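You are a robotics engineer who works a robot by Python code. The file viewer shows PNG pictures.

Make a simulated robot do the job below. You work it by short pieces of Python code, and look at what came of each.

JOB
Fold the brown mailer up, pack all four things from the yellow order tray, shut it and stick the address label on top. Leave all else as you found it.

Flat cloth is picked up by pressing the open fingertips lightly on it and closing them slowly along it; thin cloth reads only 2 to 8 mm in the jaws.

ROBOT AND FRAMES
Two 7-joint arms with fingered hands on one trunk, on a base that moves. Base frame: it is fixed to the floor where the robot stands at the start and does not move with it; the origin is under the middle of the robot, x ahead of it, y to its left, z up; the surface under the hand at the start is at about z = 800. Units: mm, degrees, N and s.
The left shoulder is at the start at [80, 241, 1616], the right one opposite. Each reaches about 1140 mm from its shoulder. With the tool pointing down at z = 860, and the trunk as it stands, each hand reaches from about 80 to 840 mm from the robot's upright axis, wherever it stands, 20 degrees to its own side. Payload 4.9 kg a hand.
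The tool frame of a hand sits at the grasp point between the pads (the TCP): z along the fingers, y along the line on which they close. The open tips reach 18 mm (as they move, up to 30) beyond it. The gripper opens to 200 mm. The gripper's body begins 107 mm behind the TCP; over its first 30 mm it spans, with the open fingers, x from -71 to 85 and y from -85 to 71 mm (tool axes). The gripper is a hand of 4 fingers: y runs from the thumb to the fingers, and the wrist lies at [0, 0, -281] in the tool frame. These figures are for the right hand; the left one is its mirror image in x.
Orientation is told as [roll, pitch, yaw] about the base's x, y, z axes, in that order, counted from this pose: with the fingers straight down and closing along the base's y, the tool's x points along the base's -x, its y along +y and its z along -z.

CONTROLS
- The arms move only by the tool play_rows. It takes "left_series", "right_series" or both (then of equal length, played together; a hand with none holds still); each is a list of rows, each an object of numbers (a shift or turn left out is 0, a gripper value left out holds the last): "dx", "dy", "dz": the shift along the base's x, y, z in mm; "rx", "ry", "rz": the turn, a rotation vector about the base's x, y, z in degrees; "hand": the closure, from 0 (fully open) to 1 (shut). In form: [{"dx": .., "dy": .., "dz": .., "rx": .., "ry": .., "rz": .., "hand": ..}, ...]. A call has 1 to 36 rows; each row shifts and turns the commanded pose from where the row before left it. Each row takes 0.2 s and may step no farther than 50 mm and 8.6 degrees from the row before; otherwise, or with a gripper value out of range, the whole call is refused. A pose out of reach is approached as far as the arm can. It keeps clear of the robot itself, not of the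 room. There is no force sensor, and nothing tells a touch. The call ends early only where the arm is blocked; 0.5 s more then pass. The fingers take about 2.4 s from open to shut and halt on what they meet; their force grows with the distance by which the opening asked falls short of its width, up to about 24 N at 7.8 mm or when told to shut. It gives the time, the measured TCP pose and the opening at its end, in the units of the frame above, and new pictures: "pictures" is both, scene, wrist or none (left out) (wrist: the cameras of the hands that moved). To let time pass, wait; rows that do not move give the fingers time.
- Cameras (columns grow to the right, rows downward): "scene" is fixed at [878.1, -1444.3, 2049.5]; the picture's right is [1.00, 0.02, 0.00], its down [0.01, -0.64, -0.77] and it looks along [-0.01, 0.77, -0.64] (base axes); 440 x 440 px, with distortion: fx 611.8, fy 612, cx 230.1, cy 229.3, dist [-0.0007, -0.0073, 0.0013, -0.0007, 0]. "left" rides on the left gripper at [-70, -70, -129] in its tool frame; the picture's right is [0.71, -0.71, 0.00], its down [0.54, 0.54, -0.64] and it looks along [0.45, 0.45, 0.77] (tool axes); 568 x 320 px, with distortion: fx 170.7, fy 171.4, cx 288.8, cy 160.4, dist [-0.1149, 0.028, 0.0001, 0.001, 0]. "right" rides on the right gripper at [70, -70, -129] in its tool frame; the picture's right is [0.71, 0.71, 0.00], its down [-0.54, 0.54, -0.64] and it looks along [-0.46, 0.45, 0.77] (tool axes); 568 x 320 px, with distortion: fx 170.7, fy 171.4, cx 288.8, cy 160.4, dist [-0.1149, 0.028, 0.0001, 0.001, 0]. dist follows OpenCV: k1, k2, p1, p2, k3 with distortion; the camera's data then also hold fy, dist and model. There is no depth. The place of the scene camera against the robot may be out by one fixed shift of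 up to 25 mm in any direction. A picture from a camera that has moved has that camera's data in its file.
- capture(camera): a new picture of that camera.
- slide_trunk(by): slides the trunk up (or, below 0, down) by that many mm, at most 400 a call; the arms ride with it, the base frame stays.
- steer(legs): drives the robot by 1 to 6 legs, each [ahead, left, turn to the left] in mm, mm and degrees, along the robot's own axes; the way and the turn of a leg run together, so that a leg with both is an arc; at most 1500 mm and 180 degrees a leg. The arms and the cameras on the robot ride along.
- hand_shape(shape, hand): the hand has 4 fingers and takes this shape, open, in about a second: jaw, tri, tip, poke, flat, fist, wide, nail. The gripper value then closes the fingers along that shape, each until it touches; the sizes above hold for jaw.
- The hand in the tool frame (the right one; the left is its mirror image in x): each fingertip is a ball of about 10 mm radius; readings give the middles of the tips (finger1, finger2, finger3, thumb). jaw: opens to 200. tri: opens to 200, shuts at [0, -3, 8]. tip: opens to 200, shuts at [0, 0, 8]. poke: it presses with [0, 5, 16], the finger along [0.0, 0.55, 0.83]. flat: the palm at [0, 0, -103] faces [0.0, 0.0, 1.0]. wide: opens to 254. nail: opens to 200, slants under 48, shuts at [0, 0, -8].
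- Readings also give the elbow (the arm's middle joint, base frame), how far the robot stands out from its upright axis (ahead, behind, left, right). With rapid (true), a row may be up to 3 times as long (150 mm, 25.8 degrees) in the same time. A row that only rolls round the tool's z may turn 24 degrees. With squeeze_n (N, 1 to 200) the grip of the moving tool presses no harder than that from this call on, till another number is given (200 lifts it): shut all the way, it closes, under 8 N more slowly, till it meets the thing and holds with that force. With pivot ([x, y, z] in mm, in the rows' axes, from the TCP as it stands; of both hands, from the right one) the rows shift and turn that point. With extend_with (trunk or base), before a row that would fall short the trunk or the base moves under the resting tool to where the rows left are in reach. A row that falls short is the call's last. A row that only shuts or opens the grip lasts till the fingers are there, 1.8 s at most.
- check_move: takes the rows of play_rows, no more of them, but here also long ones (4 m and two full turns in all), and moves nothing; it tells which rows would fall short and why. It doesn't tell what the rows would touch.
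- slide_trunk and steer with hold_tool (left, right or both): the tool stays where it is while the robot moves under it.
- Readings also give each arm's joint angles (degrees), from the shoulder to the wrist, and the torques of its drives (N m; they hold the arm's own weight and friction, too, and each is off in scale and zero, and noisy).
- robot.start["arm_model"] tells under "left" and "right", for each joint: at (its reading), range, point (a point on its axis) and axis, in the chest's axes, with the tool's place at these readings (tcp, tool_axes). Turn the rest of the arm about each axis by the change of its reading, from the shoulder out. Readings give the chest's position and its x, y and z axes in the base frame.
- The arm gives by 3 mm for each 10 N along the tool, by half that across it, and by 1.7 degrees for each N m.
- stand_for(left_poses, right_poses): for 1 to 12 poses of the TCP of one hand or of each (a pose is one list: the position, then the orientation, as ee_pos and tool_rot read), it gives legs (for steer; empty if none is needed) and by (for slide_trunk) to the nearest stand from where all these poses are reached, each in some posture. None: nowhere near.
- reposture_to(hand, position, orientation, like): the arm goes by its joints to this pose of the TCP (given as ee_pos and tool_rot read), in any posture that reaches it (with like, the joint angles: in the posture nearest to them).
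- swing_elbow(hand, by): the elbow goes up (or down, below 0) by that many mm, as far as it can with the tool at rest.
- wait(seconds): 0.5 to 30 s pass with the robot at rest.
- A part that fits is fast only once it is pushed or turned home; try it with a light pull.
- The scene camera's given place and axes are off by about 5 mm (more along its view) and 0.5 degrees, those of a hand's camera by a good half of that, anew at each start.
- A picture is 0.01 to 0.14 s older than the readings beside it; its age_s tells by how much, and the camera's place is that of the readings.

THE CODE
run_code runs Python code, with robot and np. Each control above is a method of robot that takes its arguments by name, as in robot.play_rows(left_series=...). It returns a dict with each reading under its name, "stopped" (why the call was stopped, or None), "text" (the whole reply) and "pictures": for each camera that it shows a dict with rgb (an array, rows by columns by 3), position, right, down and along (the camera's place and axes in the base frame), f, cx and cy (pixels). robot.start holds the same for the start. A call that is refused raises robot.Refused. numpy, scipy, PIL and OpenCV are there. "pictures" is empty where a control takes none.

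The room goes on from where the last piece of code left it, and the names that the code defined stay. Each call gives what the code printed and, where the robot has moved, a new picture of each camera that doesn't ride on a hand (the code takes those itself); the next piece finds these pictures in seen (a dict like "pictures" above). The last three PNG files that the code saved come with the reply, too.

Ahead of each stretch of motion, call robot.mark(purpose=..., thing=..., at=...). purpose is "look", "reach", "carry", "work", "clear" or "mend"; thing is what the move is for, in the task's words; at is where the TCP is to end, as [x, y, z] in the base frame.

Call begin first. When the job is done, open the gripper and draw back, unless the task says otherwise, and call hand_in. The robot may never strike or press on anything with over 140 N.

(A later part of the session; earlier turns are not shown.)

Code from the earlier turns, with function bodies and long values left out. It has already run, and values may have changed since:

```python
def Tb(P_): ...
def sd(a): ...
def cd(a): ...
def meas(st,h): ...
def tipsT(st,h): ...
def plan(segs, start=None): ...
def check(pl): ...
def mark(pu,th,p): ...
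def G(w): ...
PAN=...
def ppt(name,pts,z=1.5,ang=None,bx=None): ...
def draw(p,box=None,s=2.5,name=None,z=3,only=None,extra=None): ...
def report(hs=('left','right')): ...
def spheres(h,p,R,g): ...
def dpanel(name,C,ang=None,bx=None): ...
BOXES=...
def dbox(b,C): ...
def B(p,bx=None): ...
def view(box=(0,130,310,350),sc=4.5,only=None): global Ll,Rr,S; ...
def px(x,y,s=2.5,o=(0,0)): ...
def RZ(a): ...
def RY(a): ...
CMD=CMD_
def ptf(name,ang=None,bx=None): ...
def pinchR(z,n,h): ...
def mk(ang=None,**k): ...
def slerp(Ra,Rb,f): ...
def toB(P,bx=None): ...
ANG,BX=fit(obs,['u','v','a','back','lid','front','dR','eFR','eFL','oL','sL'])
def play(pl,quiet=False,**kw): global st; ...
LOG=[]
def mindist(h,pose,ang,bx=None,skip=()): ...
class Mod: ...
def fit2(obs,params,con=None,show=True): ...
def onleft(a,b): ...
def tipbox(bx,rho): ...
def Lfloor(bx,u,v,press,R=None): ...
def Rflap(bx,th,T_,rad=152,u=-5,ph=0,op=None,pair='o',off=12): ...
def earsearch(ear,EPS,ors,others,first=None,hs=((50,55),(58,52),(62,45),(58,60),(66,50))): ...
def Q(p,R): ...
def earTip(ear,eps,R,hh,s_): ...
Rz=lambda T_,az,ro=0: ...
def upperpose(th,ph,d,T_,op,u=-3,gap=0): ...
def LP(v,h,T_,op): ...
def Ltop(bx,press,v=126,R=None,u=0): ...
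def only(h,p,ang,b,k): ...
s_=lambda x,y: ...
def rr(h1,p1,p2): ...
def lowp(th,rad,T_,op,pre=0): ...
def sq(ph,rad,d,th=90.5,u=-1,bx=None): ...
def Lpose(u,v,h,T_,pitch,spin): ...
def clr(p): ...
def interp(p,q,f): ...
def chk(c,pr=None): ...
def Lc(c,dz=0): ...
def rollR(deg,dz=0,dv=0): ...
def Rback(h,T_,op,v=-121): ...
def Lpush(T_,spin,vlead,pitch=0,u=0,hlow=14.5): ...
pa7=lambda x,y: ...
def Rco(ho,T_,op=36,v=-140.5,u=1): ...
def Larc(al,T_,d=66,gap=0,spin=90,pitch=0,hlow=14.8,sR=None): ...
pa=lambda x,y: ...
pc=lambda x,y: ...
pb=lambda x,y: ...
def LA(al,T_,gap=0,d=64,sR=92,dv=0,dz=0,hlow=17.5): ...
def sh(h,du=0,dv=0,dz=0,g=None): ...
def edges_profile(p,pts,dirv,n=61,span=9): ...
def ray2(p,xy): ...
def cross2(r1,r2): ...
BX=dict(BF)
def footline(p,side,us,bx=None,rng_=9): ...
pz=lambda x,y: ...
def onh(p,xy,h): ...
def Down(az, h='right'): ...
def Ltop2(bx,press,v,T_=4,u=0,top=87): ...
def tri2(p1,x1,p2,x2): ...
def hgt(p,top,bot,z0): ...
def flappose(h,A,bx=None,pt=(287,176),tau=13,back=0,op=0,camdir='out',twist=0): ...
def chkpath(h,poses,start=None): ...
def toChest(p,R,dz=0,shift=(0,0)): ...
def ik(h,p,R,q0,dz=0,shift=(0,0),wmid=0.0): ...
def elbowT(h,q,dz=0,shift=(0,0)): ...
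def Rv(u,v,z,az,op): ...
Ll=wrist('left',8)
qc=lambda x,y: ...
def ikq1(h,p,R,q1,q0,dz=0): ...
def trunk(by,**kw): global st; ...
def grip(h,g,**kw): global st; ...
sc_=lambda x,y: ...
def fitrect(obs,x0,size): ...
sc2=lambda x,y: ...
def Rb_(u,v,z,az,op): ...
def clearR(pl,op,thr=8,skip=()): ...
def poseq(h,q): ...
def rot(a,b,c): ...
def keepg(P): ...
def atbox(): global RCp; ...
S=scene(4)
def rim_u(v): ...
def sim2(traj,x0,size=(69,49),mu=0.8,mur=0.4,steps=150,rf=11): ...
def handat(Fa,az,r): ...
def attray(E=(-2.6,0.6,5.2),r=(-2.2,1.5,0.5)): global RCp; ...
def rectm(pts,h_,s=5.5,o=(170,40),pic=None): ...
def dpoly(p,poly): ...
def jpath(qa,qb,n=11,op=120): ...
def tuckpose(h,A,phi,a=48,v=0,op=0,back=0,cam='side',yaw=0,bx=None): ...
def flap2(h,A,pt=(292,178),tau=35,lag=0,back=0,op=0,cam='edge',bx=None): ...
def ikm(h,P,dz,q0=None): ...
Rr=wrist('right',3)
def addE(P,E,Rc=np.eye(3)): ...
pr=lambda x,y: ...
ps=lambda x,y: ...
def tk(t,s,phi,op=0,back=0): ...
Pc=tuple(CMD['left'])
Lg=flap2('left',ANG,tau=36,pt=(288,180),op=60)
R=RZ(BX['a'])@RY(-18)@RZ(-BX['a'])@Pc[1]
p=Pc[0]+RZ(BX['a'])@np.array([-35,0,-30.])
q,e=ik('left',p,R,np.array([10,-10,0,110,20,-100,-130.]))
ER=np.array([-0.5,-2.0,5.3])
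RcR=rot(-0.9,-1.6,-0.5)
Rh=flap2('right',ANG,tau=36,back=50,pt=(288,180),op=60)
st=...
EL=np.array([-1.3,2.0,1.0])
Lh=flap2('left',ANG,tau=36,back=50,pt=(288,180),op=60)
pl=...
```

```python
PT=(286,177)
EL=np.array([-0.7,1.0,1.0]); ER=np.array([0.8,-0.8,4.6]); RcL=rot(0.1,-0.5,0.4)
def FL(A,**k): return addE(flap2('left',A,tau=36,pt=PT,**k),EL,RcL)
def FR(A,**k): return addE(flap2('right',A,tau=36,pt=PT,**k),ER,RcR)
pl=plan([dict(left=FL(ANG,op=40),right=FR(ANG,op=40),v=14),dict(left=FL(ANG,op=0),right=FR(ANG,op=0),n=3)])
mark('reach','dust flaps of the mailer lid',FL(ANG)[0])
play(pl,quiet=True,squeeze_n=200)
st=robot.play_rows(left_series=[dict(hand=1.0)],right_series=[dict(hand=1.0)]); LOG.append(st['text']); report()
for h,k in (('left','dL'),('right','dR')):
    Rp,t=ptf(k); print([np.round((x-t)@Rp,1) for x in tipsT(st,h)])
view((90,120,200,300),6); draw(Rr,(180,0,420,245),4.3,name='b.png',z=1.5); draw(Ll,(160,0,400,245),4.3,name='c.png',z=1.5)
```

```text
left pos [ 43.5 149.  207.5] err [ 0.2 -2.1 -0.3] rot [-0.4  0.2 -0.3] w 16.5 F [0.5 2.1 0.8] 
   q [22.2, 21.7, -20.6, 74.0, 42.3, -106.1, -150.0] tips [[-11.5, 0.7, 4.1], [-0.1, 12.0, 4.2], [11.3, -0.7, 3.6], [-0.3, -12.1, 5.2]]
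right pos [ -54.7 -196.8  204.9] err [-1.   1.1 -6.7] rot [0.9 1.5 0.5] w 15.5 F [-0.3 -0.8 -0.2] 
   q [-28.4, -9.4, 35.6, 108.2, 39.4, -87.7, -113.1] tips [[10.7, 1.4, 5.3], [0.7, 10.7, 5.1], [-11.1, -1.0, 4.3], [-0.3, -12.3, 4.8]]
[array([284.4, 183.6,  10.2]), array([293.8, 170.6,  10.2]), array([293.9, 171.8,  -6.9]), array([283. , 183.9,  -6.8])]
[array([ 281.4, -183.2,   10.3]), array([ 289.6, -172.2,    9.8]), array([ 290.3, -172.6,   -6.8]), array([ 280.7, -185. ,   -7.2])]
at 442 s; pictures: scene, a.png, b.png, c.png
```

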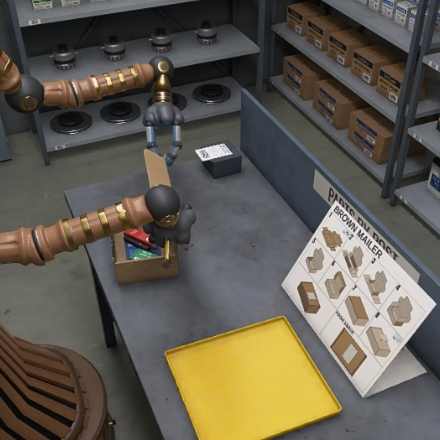

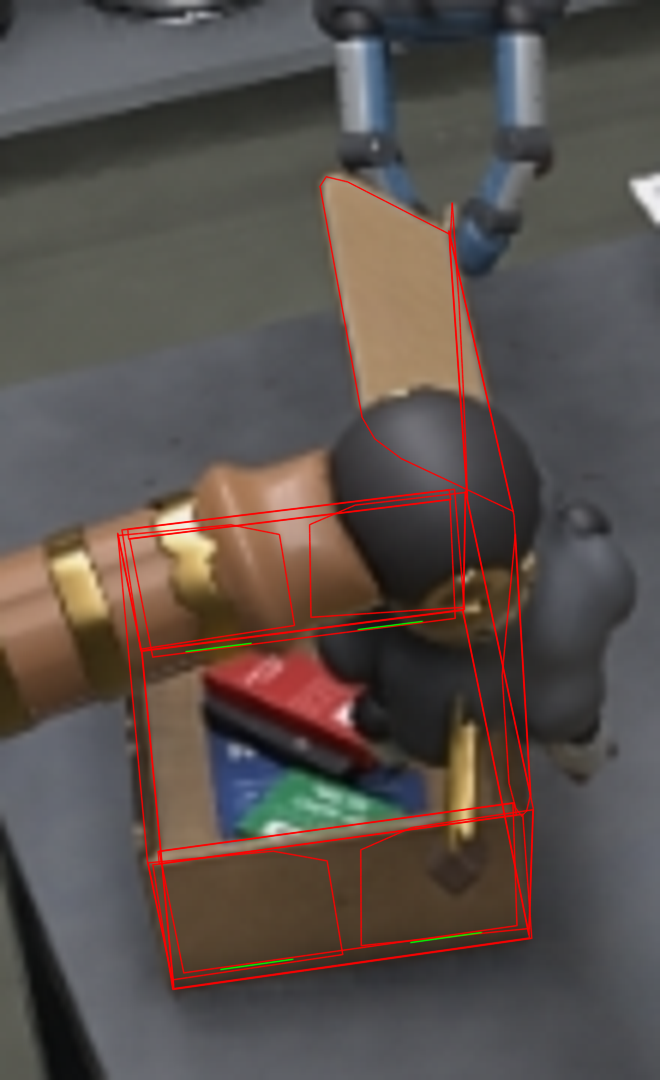

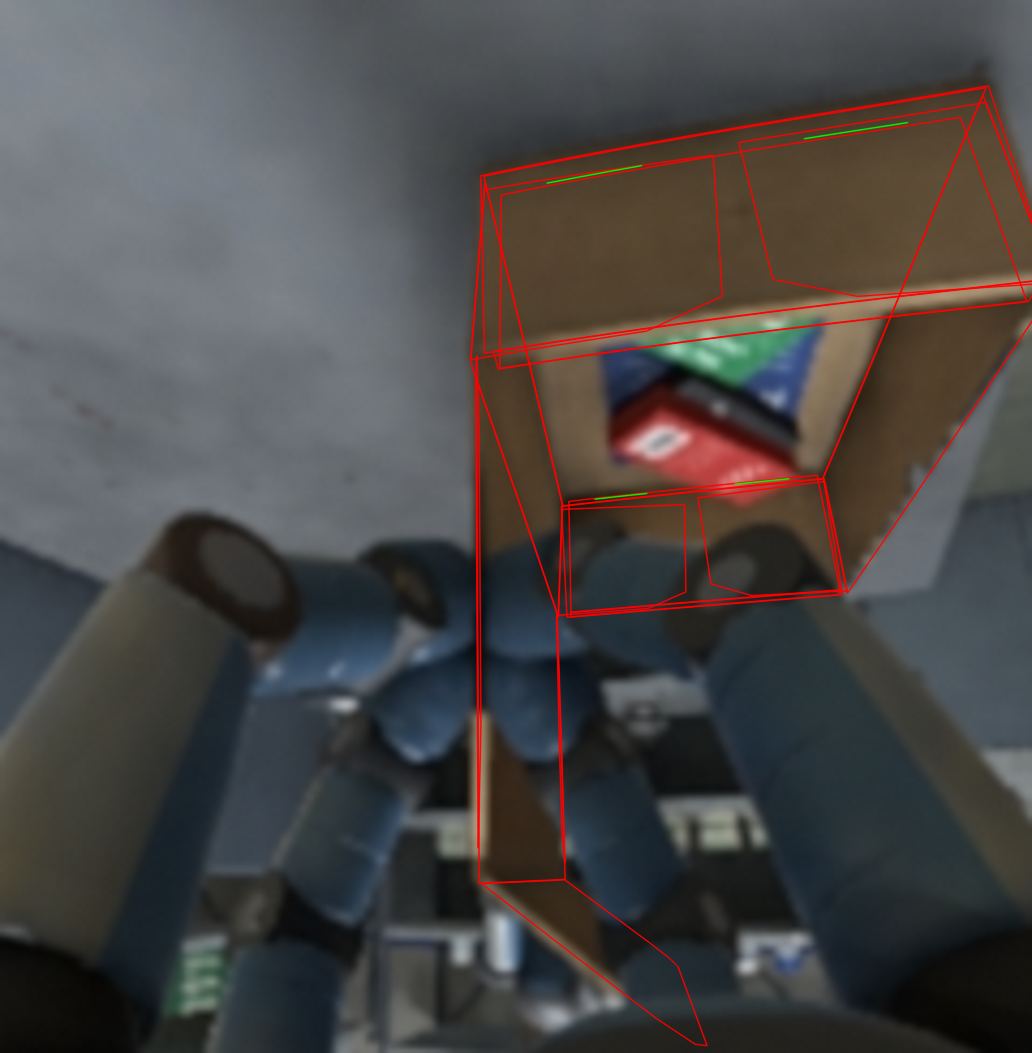

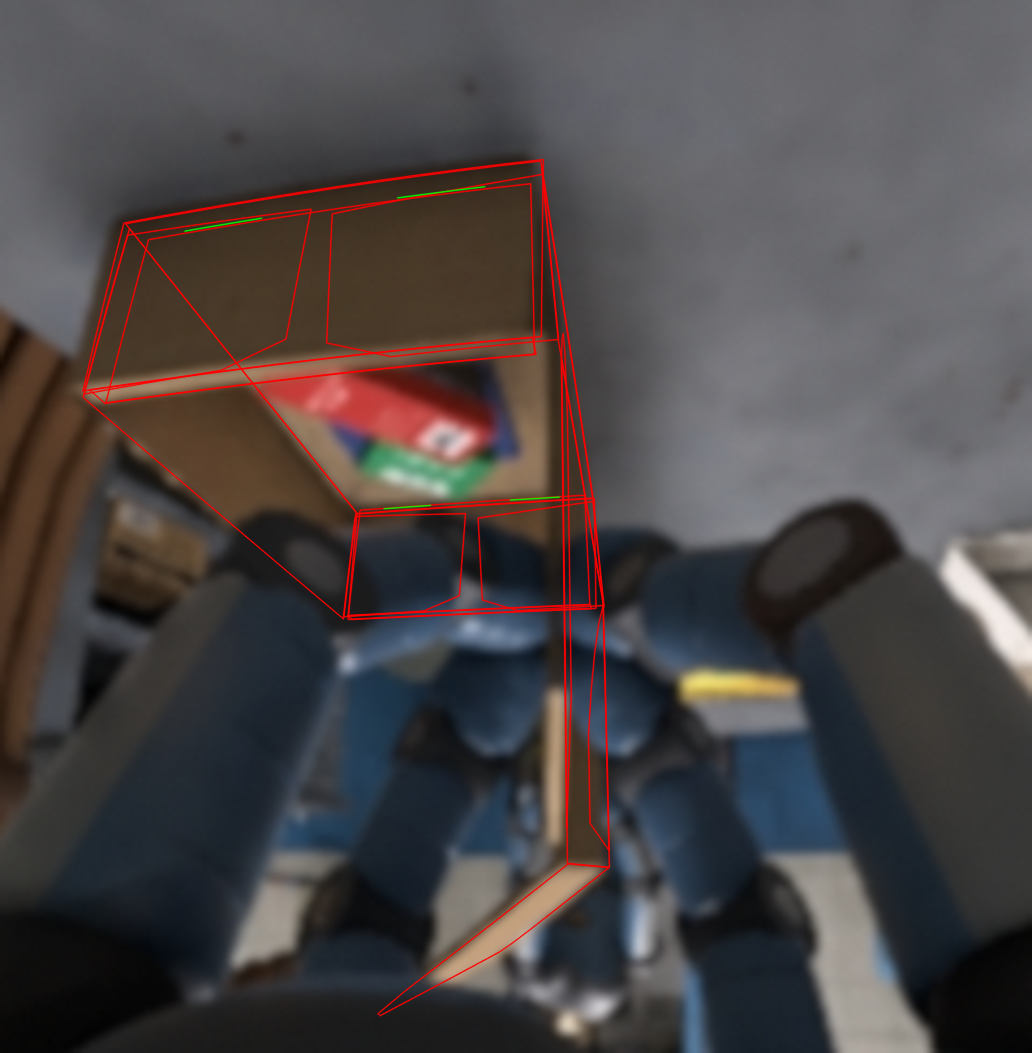

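```python
FS=[(5,20,-4),(20,32,-6),(35,44,-6),(50,56,-5),(65,68,-3),(77,79,-1),(89,90,2),(100,100,4)]
segs=[dict(left=FL(mk(dL=a),lag=g),right=FR(mk(dR=b),lag=g),v=10,w=7.5) for a,b,g in FS]
pl=plan(segs); print(len(pl['left']),min(rr(0,a,b) for a,b in zip(pl['left'],pl['right'])))
t=[chkpath(h,[s[h] for s in segs]) for h in ('left','right')]; print(t)
if all('every' in x for x in t):
    mark('work','dust flaps of the mailer lid',segs[-1]['left'][0])
    play(pl,quiet=True); report()
    ANG.update(dL=100,dR=100)
    for h,k in (('left','dL'),('right','dR')):
        Rp,t=ptf(k); print([np.round((x-t)@Rp,1) for x in tipsT(st,h)])
    view((60,120,200,300),6)
```

```text
17 (68.5, 'body', 'body')
['every row is in reach\nleft ', 'every row is in reach\nright ']
left pos [-37.1  96.9 208.1] err [ 1.   0.3 -0.3] rot [ 0.  -0.3 -0.4] w 16.5 F [ 0.5 -2.7 -1.1] 
   q [14.8, -19.0, -24.1, 116.3, -6.8, -62.3, -41.7] tips [[-10.9, 0.6, 3.6], [-0.8, 11.3, 3.9], [11.3, -0.7, 3.6], [-0.3, -12.1, 5.2]]
right pos [ -85.9 -118.8  207.4] err [-1.8  1.  -4.6] rot [ 1.6 -0.5  0.5] w 15.4 F [-0.3  2.3  2.7] 
   q [-10.2, -18.9, -18.1, 116.3, -30.8, -69.7, 5.6] tips [[10.7, 1.4, 5.3], [0.6, 10.6, 5.6], [-10.6, -0.3, 5.3], [-0.1, -10.4, 4.2]]
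[array([285.5, 184.9,   8.1]), array([294.1, 172.9,   8.5]), array([293.5, 172.3,  -8.5]), array([282.5, 184.4,  -8.3])]
[array([ 284.1, -184.4,    9.9]), array([ 292.2, -173.4,    9.1]), array([ 291.3, -172.8,   -6.5]), array([ 283.3, -185. ,   -6.1])]
at 446 s; pictures: scene, a.png, b.png, c.png
```

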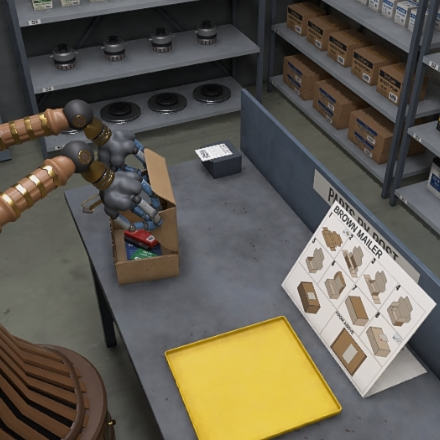

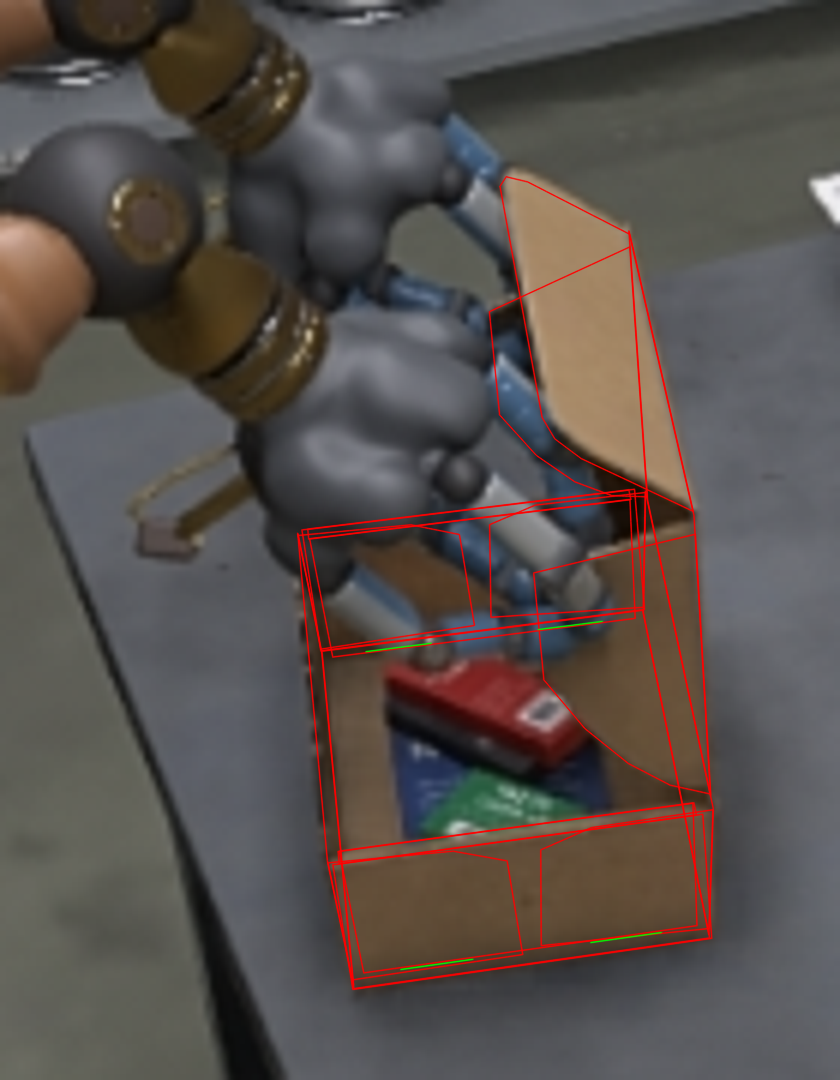

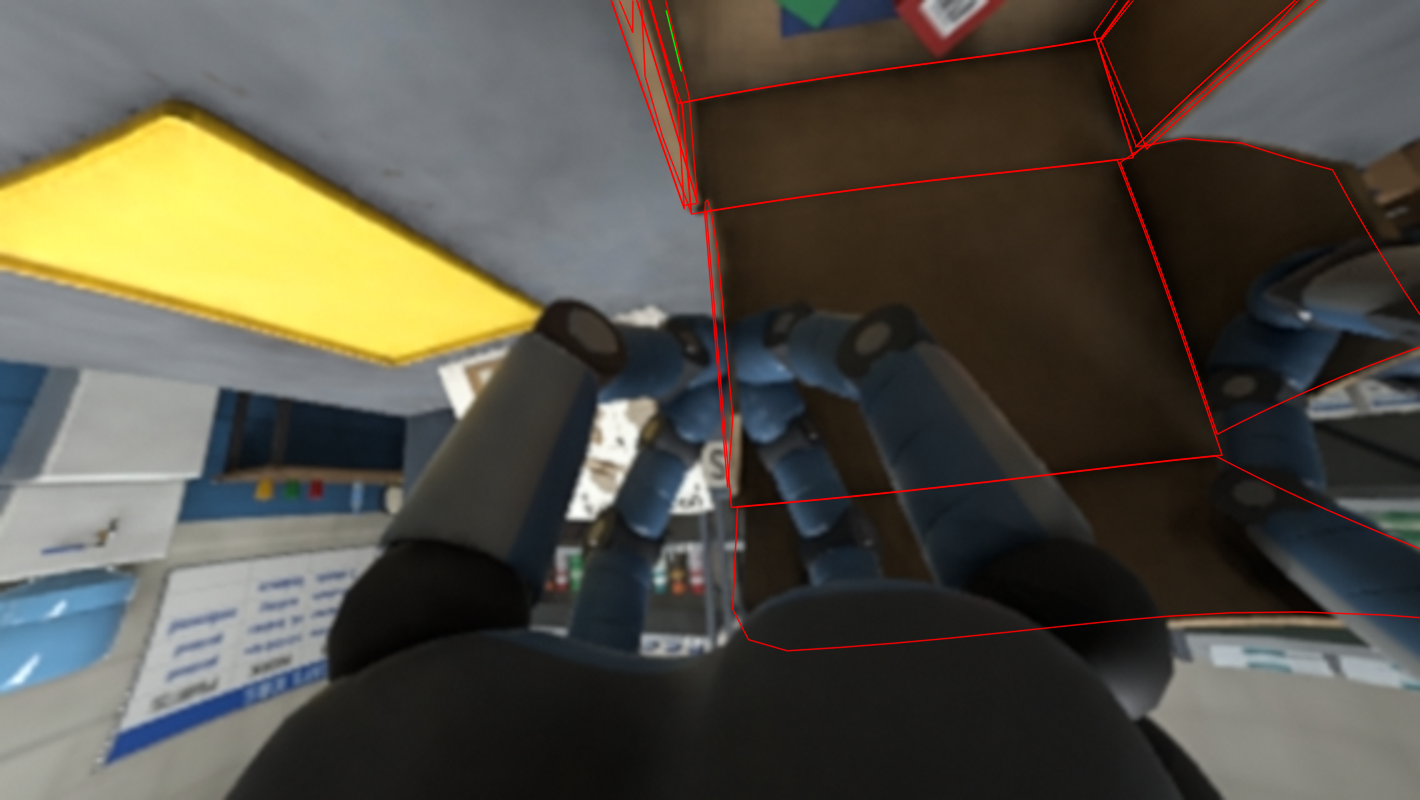

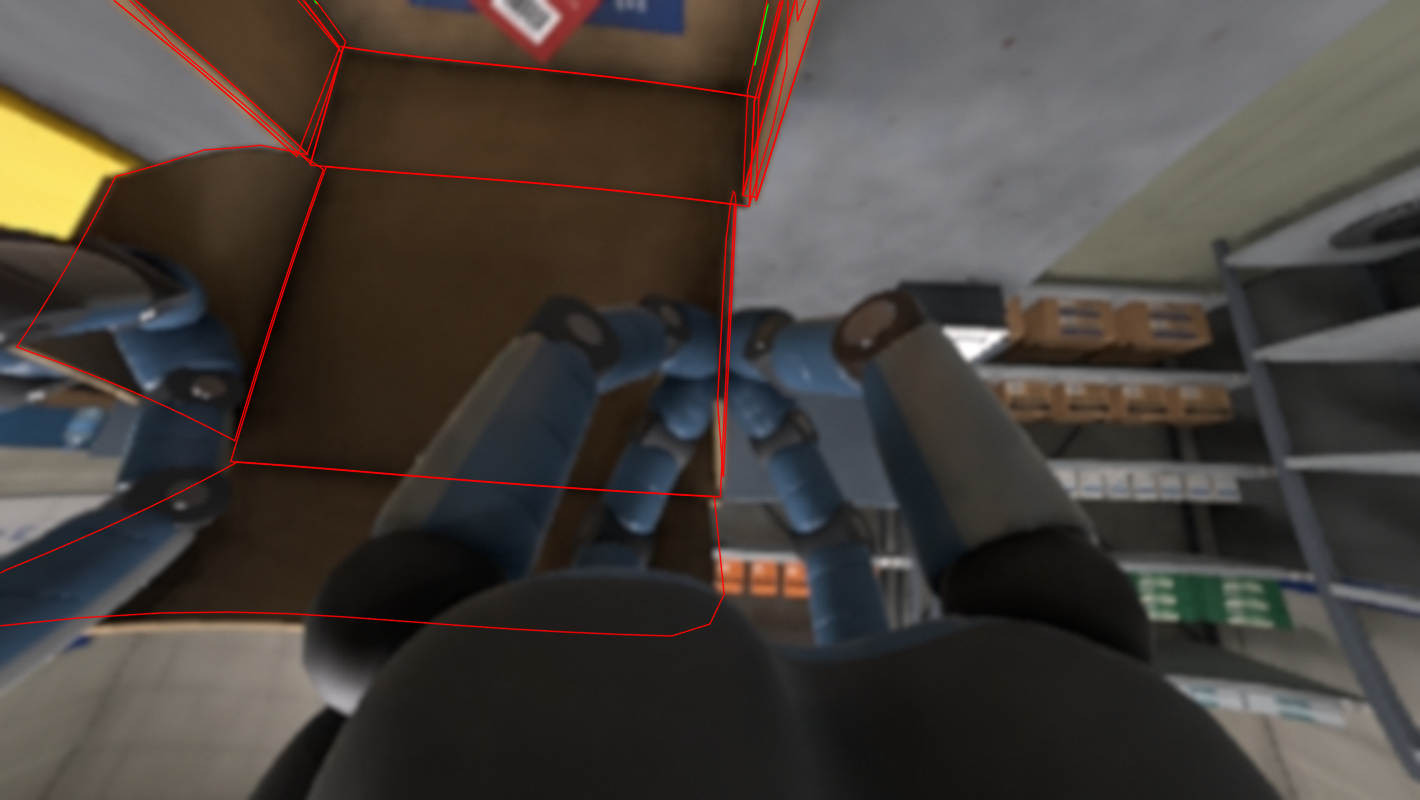

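```python
LS=[(86.5,10),(88,16),(88,23),(88,30),(88,37),(88,44),(88,47),(88,50)]
def parts(h,P,A,names,skip=()):
    C,r,nm=spheres(h,*P); out={}
    for n in names:
        idx=[i for i,x in enumerate(nm) if x.startswith(n)]; best=(1e9,)
        for k in list(PAN)+['table']:
            if k in skip: continue
            d=((dpanel(k,C[idx],A,BX) if k in PAN else dbox(BOXES[k],C[idx]))-r[idx]).min()
            if d<best[0]: best=(round(float(d),1),k)
        out[n]=best
    return out
for bk,l in LS:
    A=mk(back=bk,lid=l); PL=flap2('left',A,tau=36,pt=PT,lag=4)
    print(bk,l,np.round(toB(PL[0])),parts('left',PL,A,['f1','th','cam','body'],skip=['dL','tuck']),parts('left',(PL[0],PL[1],G(30)),A,['f1','th'],skip=['dL','tuck']),np.round([toB(x)[2] for x in ppt('dL',PAN['dL'][3][1:6],1.5,A)]))
for h,F in (('left',FL),('right',FR)):
    print(chkpath(h,[F(mk(back=bk,lid=l),lag=4) for bk,l in LS]))
```

```text
86.5 10 [ 17. 110. 199.] {'f1': (49.7, 'lid'), 'th': (52.2, 'lid'), 'cam': (140.6, 'front'), 'body': (108.8, 'lid')} {'f1': (55.4, 'lid'), 'th': (60.3, 'lid')} [ 89. 101. 121. 149. 211.]
88 16 [  0. 110. 189.] {'f1': (49.7, 'lid'), 'th': (52.2, 'lid'), 'cam': (120.6, 'front'), 'body': (108.8, 'lid')} {'f1': (55.4, 'lid'), 'th': (60.3, 'lid')} [ 87.  96. 113. 138. 199.]
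88 23 [-12. 110. 177.] {'f1': (49.7, 'lid'), 'th': (52.2, 'lid'), 'cam': (103.9, 'front'), 'body': (108.8, 'lid')} {'f1': (55.4, 'lid'), 'th': (59.1, 'sL')} [ 84.  91. 104. 126. 185.]
88 30 [-22. 110. 164.] {'f1': (49.7, 'lid'), 'th': (45.2, 'sL'), 'cam': (91.3, 'front'), 'body': (95.5, 'front')} {'f1': (50.9, 'front'), 'th': (42.1, 'sL')} [ 82.  85.  96. 115. 170.]
88 37 [-31. 110. 150.] {'f1': (33.0, 'front'), 'th': (25.5, 'sL'), 'cam': (82.7, 'table'), 'body': (79.2, 'front')} {'f1': (29.4, 'front'), 'th': (23.1, 'sL')} [ 79.  80.  87. 102. 154.]
88 44 [-39. 110. 135.] {'f1': (11.4, 'front'), 'th': (7.5, 'oL'), 'cam': (48.7, 'table'), 'body': (67.4, 'front')} {'f1': (7.6, 'front'), 'th': (6.4, 'sL')} [ 77.  75.  79.  90. 136.]
88 47 [-41. 110. 128.] {'f1': (2.0, 'front'), 'th': (1.2, 'oL'), 'cam': (34.1, 'table'), 'body': (64.3, 'front')} {'f1': (-1.7, 'front'), 'th': (0.5, 'sL')} [ 76.  73.  75.  84. 129.]
88 50 [-43. 110. 121.] {'f1': (-7.3, 'front'), 'th': (-4.5, 'oL'), 'cam': (19.6, 'table'), 'body': (62.5, 'front')} {'f1': (-8.6, 'front'), 'th': (-4.7, 'sL')} [ 75.  70.  71.  79. 121.]
every row is in reach
left 
every row is in reach
right
at 446 s; pictures: scene
```

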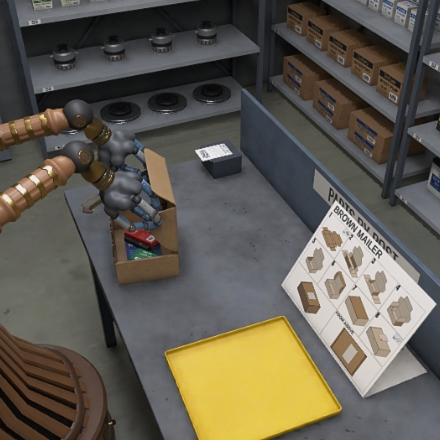

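```python
segs=[dict(left=FL(mk(back=bk,lid=l),lag=4),right=FR(mk(back=bk,lid=l),lag=4),v=10,w=7.5) for bk,l in LS[:6]]
pl=plan(segs); print(len(pl['left']))
mark('work','mailer lid with its dust flaps',segs[-1]['left'][0])
play(pl,quiet=True); report()
ANG.update(back=88,lid=44)
for h,k in (('left','dL'),('right','dR')):
    Rp,t=ptf(k); print([np.round((x-t)@Rp,1) for x in tipsT(st,h)])
view((50,150,200,300),7)
```

```text
12
left pos [-108.6  112.6  137.5] err [-0.3  0.4  1.5] rot [ 0.  -0.4 -0.1] w 16.6 F [ 1.4 -2.2 -2.1] 
   q [-3.6, -30.5, -6.9, 88.8, 1.2, 20.5, -42.1] tips [[-10.9, 0.6, 3.6], [0.5, 10.4, 4.0], [11.3, -0.7, 3.6], [-0.3, -12.1, 5.2]]
right pos [-156.5 -104.5  134.8] err [-2.2 -0.3 -4.8] rot [ 1.1 -0.3  1.5] w 16.4 F [0.2 3.4 1.2] 
   q [-19.7, -23.4, -23.4, 81.7, -106.8, -58.7, 81.8] tips [[10.9, 1.2, 4.2], [0.6, 10.6, 5.6], [-10.6, -0.3, 5.3], [0.1, -10.9, 4.9]]
[array([287.5, 184.2,   8.3]), array([296.1, 171.9,   7.3]), array([295.5, 171.7,  -8.2]), array([284.5, 183.7,  -8. ])]
[array([ 285.4, -185.1,    8.5]), array([ 292.8, -173.2,    7.8]), array([ 291.9, -172.5,   -7.8]), array([ 283. , -184.7,   -7.6])]
at 450 s; pictures: scene, a.png, b.png, c.png
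```

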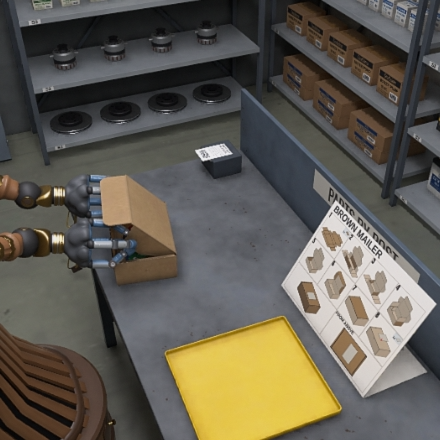

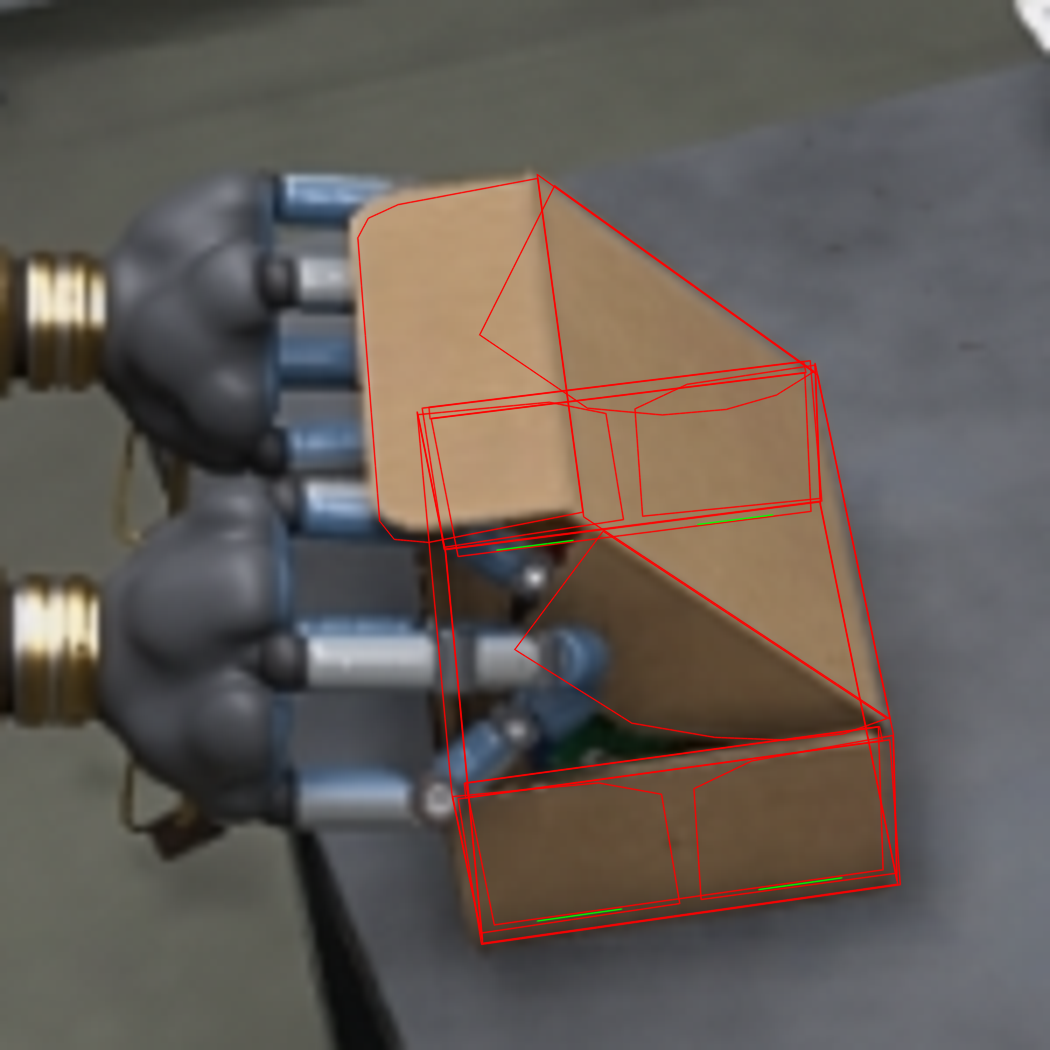

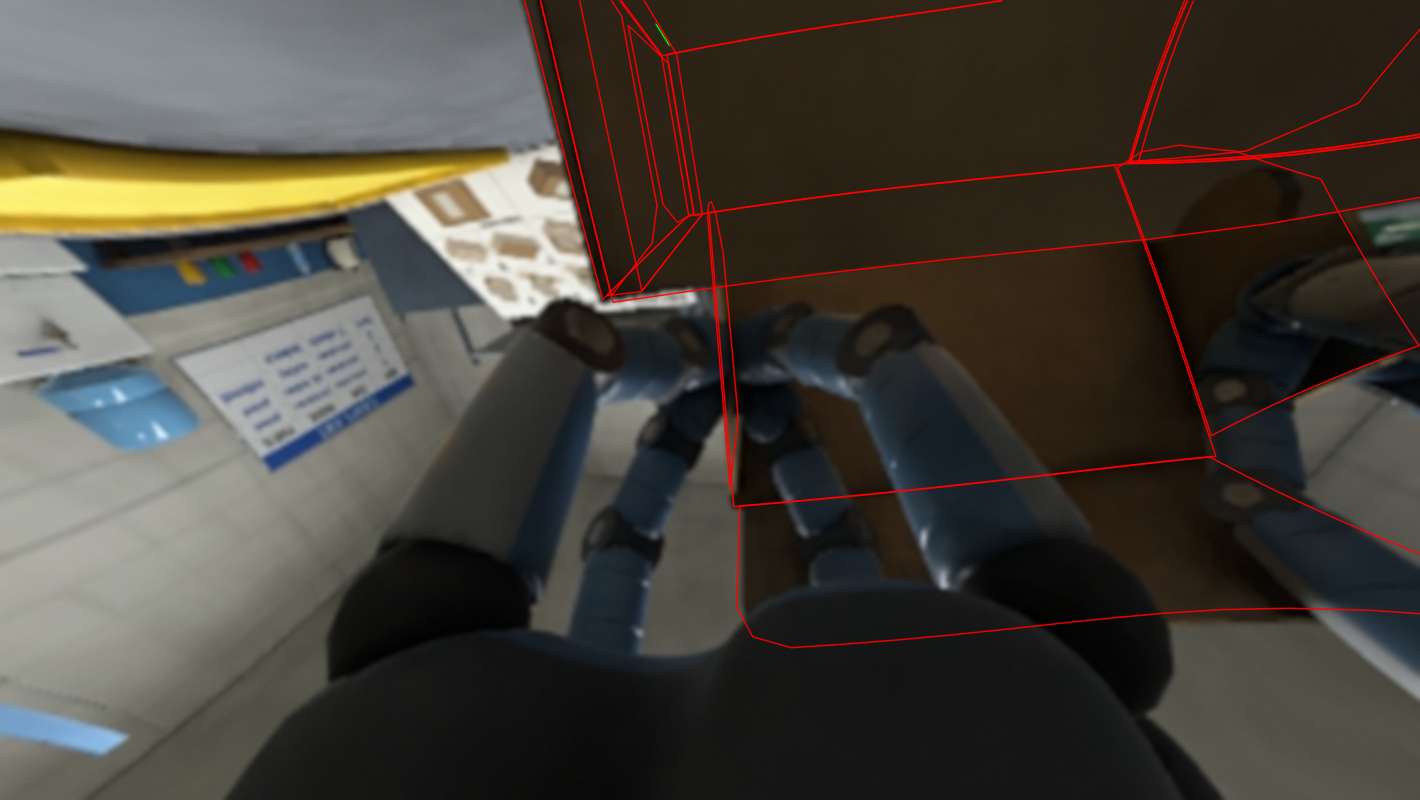

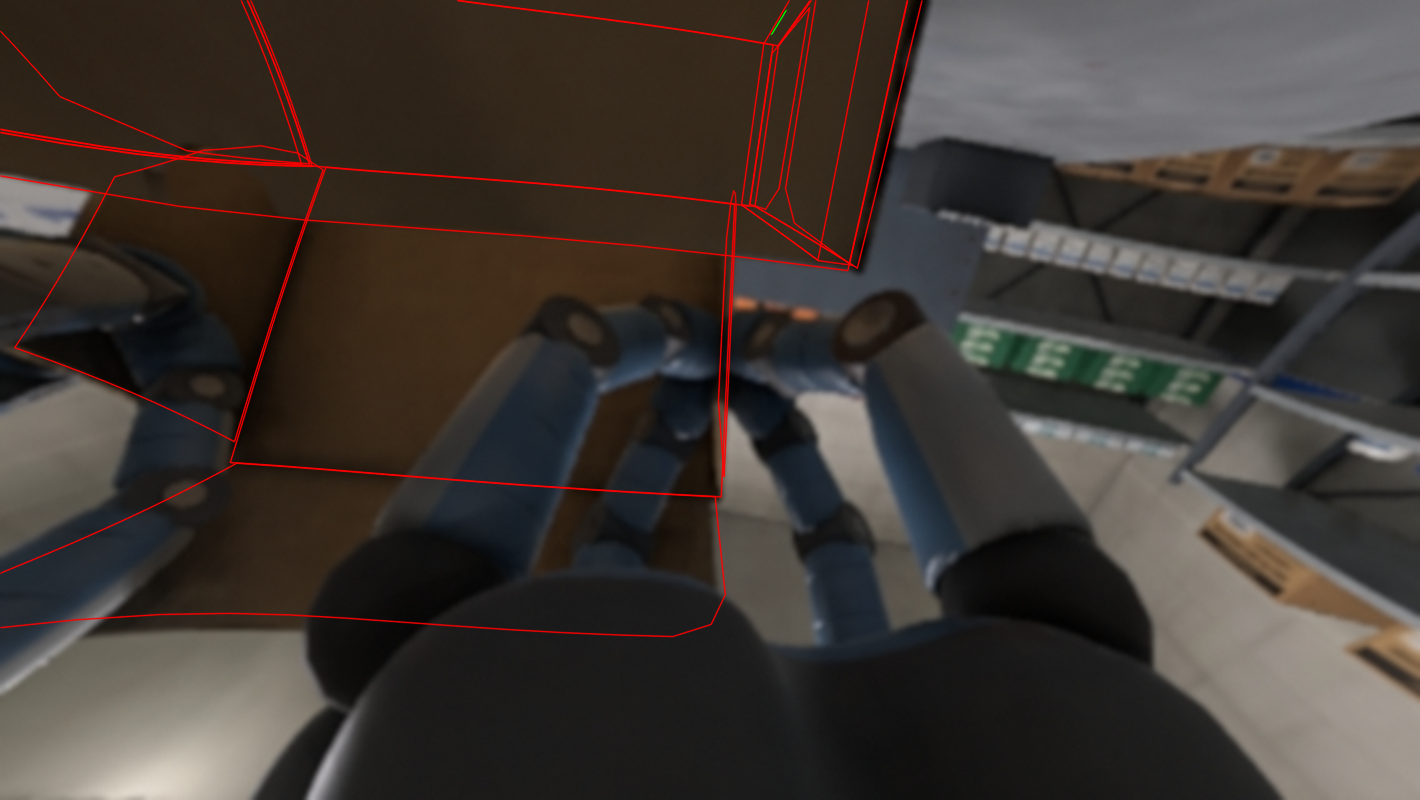

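```python
ps=lambda x,y: px(x,y,7,(50,150))
a,b=fit2([(S,'oR',[(87,-131)],ps(892,886)),(S,'oR',[(-87,-131)],ps(473,943)),(S,'oR',[(-87,-212.5)],ps(448,800))],['u','v'])
def Hor(phi,h,cam='side',yaw=0):
    s=1 if h=='left' else -1; Rb=RZ(BX['a']+yaw); z=Rb@np.array([cd(phi),0,-sd(phi)])
    c={'side':Rb@np.array([0,s,0.]),'down':Rb@np.array([-sd(phi),0,-cd(phi)]),'up':Rb@np.array([sd(phi),0,cd(phi)])}[cam]
    return pinchR(z,c,h)
def touch(h,k,A,x,v,R,gap=0,rt=11.5):
    Rp,t=ptf(k,A,BX); n=-Rp[:,2]; tips=np.array([[10,0,8.5],[-10,0,8.5],[0,10,8.5],[0,-10,8.5]])@R.T
    d=tips@n; near=tips[d<d.min()+1.5].mean(0)
    c=Rp@np.array([x,v,0.])+t+n*(rt+gap)
    return (c-near,R,1.0)
BX.update(u=b['u'],v=b['v']); ANG.update(back=86.5,lid=45.3,tuck=50)
Rt=touch('right','lid',ANG,168+88,-50,Hor(100,'right'),gap=12)
print(np.round(toB(Rt[0])),mindist('right',Rt,ANG,BX))
Rc=tuple(CMD['right']); zc=Rc[1][:,2]; Bv=lambda *x: RZ(BX['a'])@np.array(x,float)
R1=(Rc[0]+Bv(0,-8,0),Rc[1],G(28)); R2=(Rc[0]-zc*55+Bv(0,-9,7),Rc[1],G(28))
R3=(B([-95,-185,190]),slerp(Rc[1],Rt[1],0.25),G(10)); R4=(B([-10,-190,235]),slerp(Rc[1],Rt[1],0.62),1.0); R5=(B([60,-100,215]),slerp(Rc[1],Rt[1],0.93),1.0)
segs=[dict(right=R1,n=2),dict(right=R2,v=20),dict(right=R3,v=38),dict(right=R4,v=38),dict(right=R5,v=35),dict(right=addE(Rt,ER,RcR),v=25)]
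pl=plan(segs); q=np.array(st['right_joint angles']); Lnow=(*meas(st,'left'),1.0)
for i,p in enumerate(pl['right']):
    q,e=ik('right',p[0],p[1],q); pp=(p[0]-ER,p[1],p[2]); print(i,np.round(toB(pp[0])),mindist('right',pp,mk(dR=91),BX),mindist('right',pp,mk(dR=91),BX,skip=['tuck','dR']),rr(0,Lnow,pp)[0],np.round(q),round(e))
check(pl)
```

```text
{'u': -96.9, 'v': -3.9} res [ 0.1 -0.   0.  -0.2  0.1  0.1  0.1 -0.1 -0.1]
[ 59. -50. 173.] (12.2, 'f1tip', 'lid')
0 [ -35. -114.  135.] (-6.4, 'thtip', 'dR') (8.1, 'f10', 'front') 72.5 [ -19.  -23.  -24.   82. -106.  -59.   80.] 0
1 [ -35. -118.  135.] (-4.8, 'f20', 'tuck') (5.7, 'f10', 'front') 76.5 [ -19.  -23.  -23.   82. -106.  -59.   80.] 0
2 [ -53. -117.  141.] (-10.5, 'f20', 'tuck') (14.4, 'f11', 'front') 77.1 [ -19.  -25.  -25.   84. -106.  -60.   79.] 0
3 [ -71. -117.  146.] (-10.1, 'f21', 'tuck') (21.9, 'th1', 'sR') 80.2 [ -19.  -26.  -26.   85. -106.  -62.   79.] 0
4 [ -89. -116.  152.] (-1.9, 'f21', 'tuck') (31.6, 'th1', 'front') 85.8 [ -19.  -28.  -27.   86. -107.  -63.   79.] 0
5 [ -91. -133.  160.] (-3.4, 'f21', 'tuck') (44.9, 'f11', 'front') 114.2 [ -22.  -33.  -21.   94. -104.  -53.   71.] 0
6 [ -93. -150.  169.] (1.6, 'f21', 'tuck') (55.3, 'f11', 'front') 136.4 [-24. -38. -16. 102. -99. -43.  61.] 0
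7 [ -94. -167.  177.] (17.4, 'f21', 'tuck') (64.6, 'f2tip', 'lid') 160.6 [-25. -42. -12. 109. -89. -35.  48.] 0
8 [ -96. -184.  185.] (34.5, 'f21', 'tuck') (74.4, 'f22', 'lid') 180.8 [-32. -46.  -6. 115. -73. -32.  32.] 0
9 [ -82. -185.  193.] (31.3, 'f21', 'tuck') (63.7, 'f22', 'lid') 186.6 [-43. -46.   0. 120. -54. -37.  16.] 0
10 [ -68. -186.  200.] (32.5, 'f21', 'tuck') (54.5, 'f22', 'lid') 193.3 [-55. -46.   8. 123. -38. -42.   5.] 0
11 [ -53. -187.  208.] (35.2, 'f21', 'tuck') (47.1, 'f22', 'lid') 200.8 [-65. -47.  16. 126. -24. -47.  -4.] 0
12 [ -39. -188.  215.] (38.2, 'f21', 'tuck') (42.6, 'f22', 'lid') 203.1 [-75. -49.  24. 128. -11. -52. -12.] 0
13 [ -25. -189.  223.] (41.6, 'f22', 'lid') (41.6, 'f22', 'lid') 206.2 [-84. -51.  33. 129.   2. -56. -18.] 0
14 [ -11. -189.  230.] (44.3, 'f22', 'lid') (44.3, 'f22', 'lid') 210.4 [-92. -54.  40. 129.  14. -59. -23.] 0
15 [   3. -171.  226.] (29.4, 'f22', 'lid') (29.4, 'f22', 'lid') 193.9 [-102.  -55.   47.  125.   24.  -63.  -28.] 0
16 [  17. -153.  222.] (23.5, 'f22', 'lid') (23.5, 'f22', 'lid') 178.9 [-107.  -51.   55.  121.   33.  -69.  -37.] 0
17 [  31. -135.  218.] (25.3, 'f1tip', 'dR') (25.4, 'f1tip', 'lid') 165.6 [-107.  -40.   65.  116.   36.  -82.  -55.] 0
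18 [  45. -117.  214.] (27.1, 'f12', 'lid') (27.1, 'f12', 'lid') 154.3 [-107.  -17.   82.  109.   24. -100.  -80.] 0
19 [ 59. -99. 210.] (35.6, 'f12', 'lid') (35.6, 'f12', 'lid') 145.5 [-107.   -4.   90.  107.   12. -105.  -96.] 32
20 [ 59. -83. 198.] (27.8, 'f1tip', 'lid') (27.8, 'f1tip', 'lid') 128.1 [-107.   -1.   90.  106.    7. -104. -100.] 43
21 [ 59. -66. 185.] (20.0, 'f1tip', 'lid') (20.0, 'f1tip', 'lid') 112.0 [ -73.   20.   70.   93.  -16. -107. -119.] 0
22 [ 59. -50. 173.] (12.1, 'f1tip', 'lid') (12.1, 'f1tip', 'lid') 97.1 [ -71.   22.   68.   89.  -19. -105. -120.] 0
right 23 rows: every row is in reach
right fingertips at the last pose, as now bent (base frame): [[674.0, -91.0, 969.0], [671.0, -77.0, 968.0], [687.0, -73.0, 965.0], [690.0, -89.0, 966.0]]
at 450 s; pictures: scene
```

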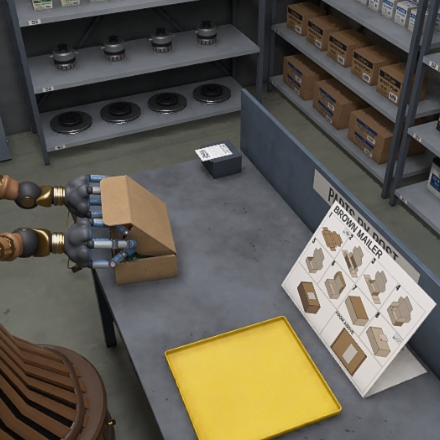

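```python
R1=(Rc[0]+Bv(0,-8,0),Rc[1],G(22)); R2=(Rc[0]+Bv(-52,-9,2),Rc[1],G(22))
R3=(B([-100,-185,170]),slerp(Rc[1],Rt[1],0.2),G(10)); R4=(B([-10,-190,225]),slerp(Rc[1],Rt[1],0.62),1.0)
segs=[dict(right=R1,n=3),dict(right=R2,v=18),dict(right=R3,v=38),dict(right=R4,v=38)]
pl=plan(segs)
print([(mindist('right',(p[0]-ER,p[1],p[2]),mk(dR=91),BX)[0],mindist('right',(p[0]-ER,p[1],p[2]),mk(dR=91),BX,skip=['tuck','dR'])[0]) for p in pl['right']])
mark('reach','top of the mailer lid',R4[0])
play(pl,quiet=True); report()
ANG['dR']=91
view((50,150,200,300),7)
```

```text
[(-9.8, 8.5), (-4.8, 8.0), (-4.0, 6.8), (-4.4, 10.4), (-2.9, 14.5), (8.9, 20.0), (6.7, 30.4), (10.5, 39.8), (20.9, 51.9), (35.9, 68.4), (30.8, 70.7), (27.2, 60.0), (28.2, 50.6), (31.1, 43.0), (34.0, 38.1), (36.6, 36.6), (38.4, 38.4)]
left pos [-108.4  110.3  136.9] err [-0.1 -1.9  0.9] rot [ 0.2 -0.3 -0.3] w 16.8 F [-0.2  1.5 -1.4] 
   q [-3.9, -30.5, -6.8, 89.0, 1.0, 20.3, -42.1] tips [[-10.9, 0.6, 3.6], [-0.6, 11.0, 3.3], [10.2, -0.8, 4.0], [-0.3, -12.1, 5.2]]
right pos [-148.1 -186.9  219.2] err [-0.4  0.4 -5.8] rot [1.1 1.5 0.1] w 0.2 F [ 1.6  1.3 -2.8] 
   q [-79.7, -46.4, 38.6, 127.5, 17.4, -60.8, -37.9] tips [[10.3, 0.2, 8.4], [-0.5, 8.9, 8.4], [-10.2, 0.9, 8.5], [0.6, -7.7, 9.1]]
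at 455 s; pictures: scene, a.png, b.png, c.png
```

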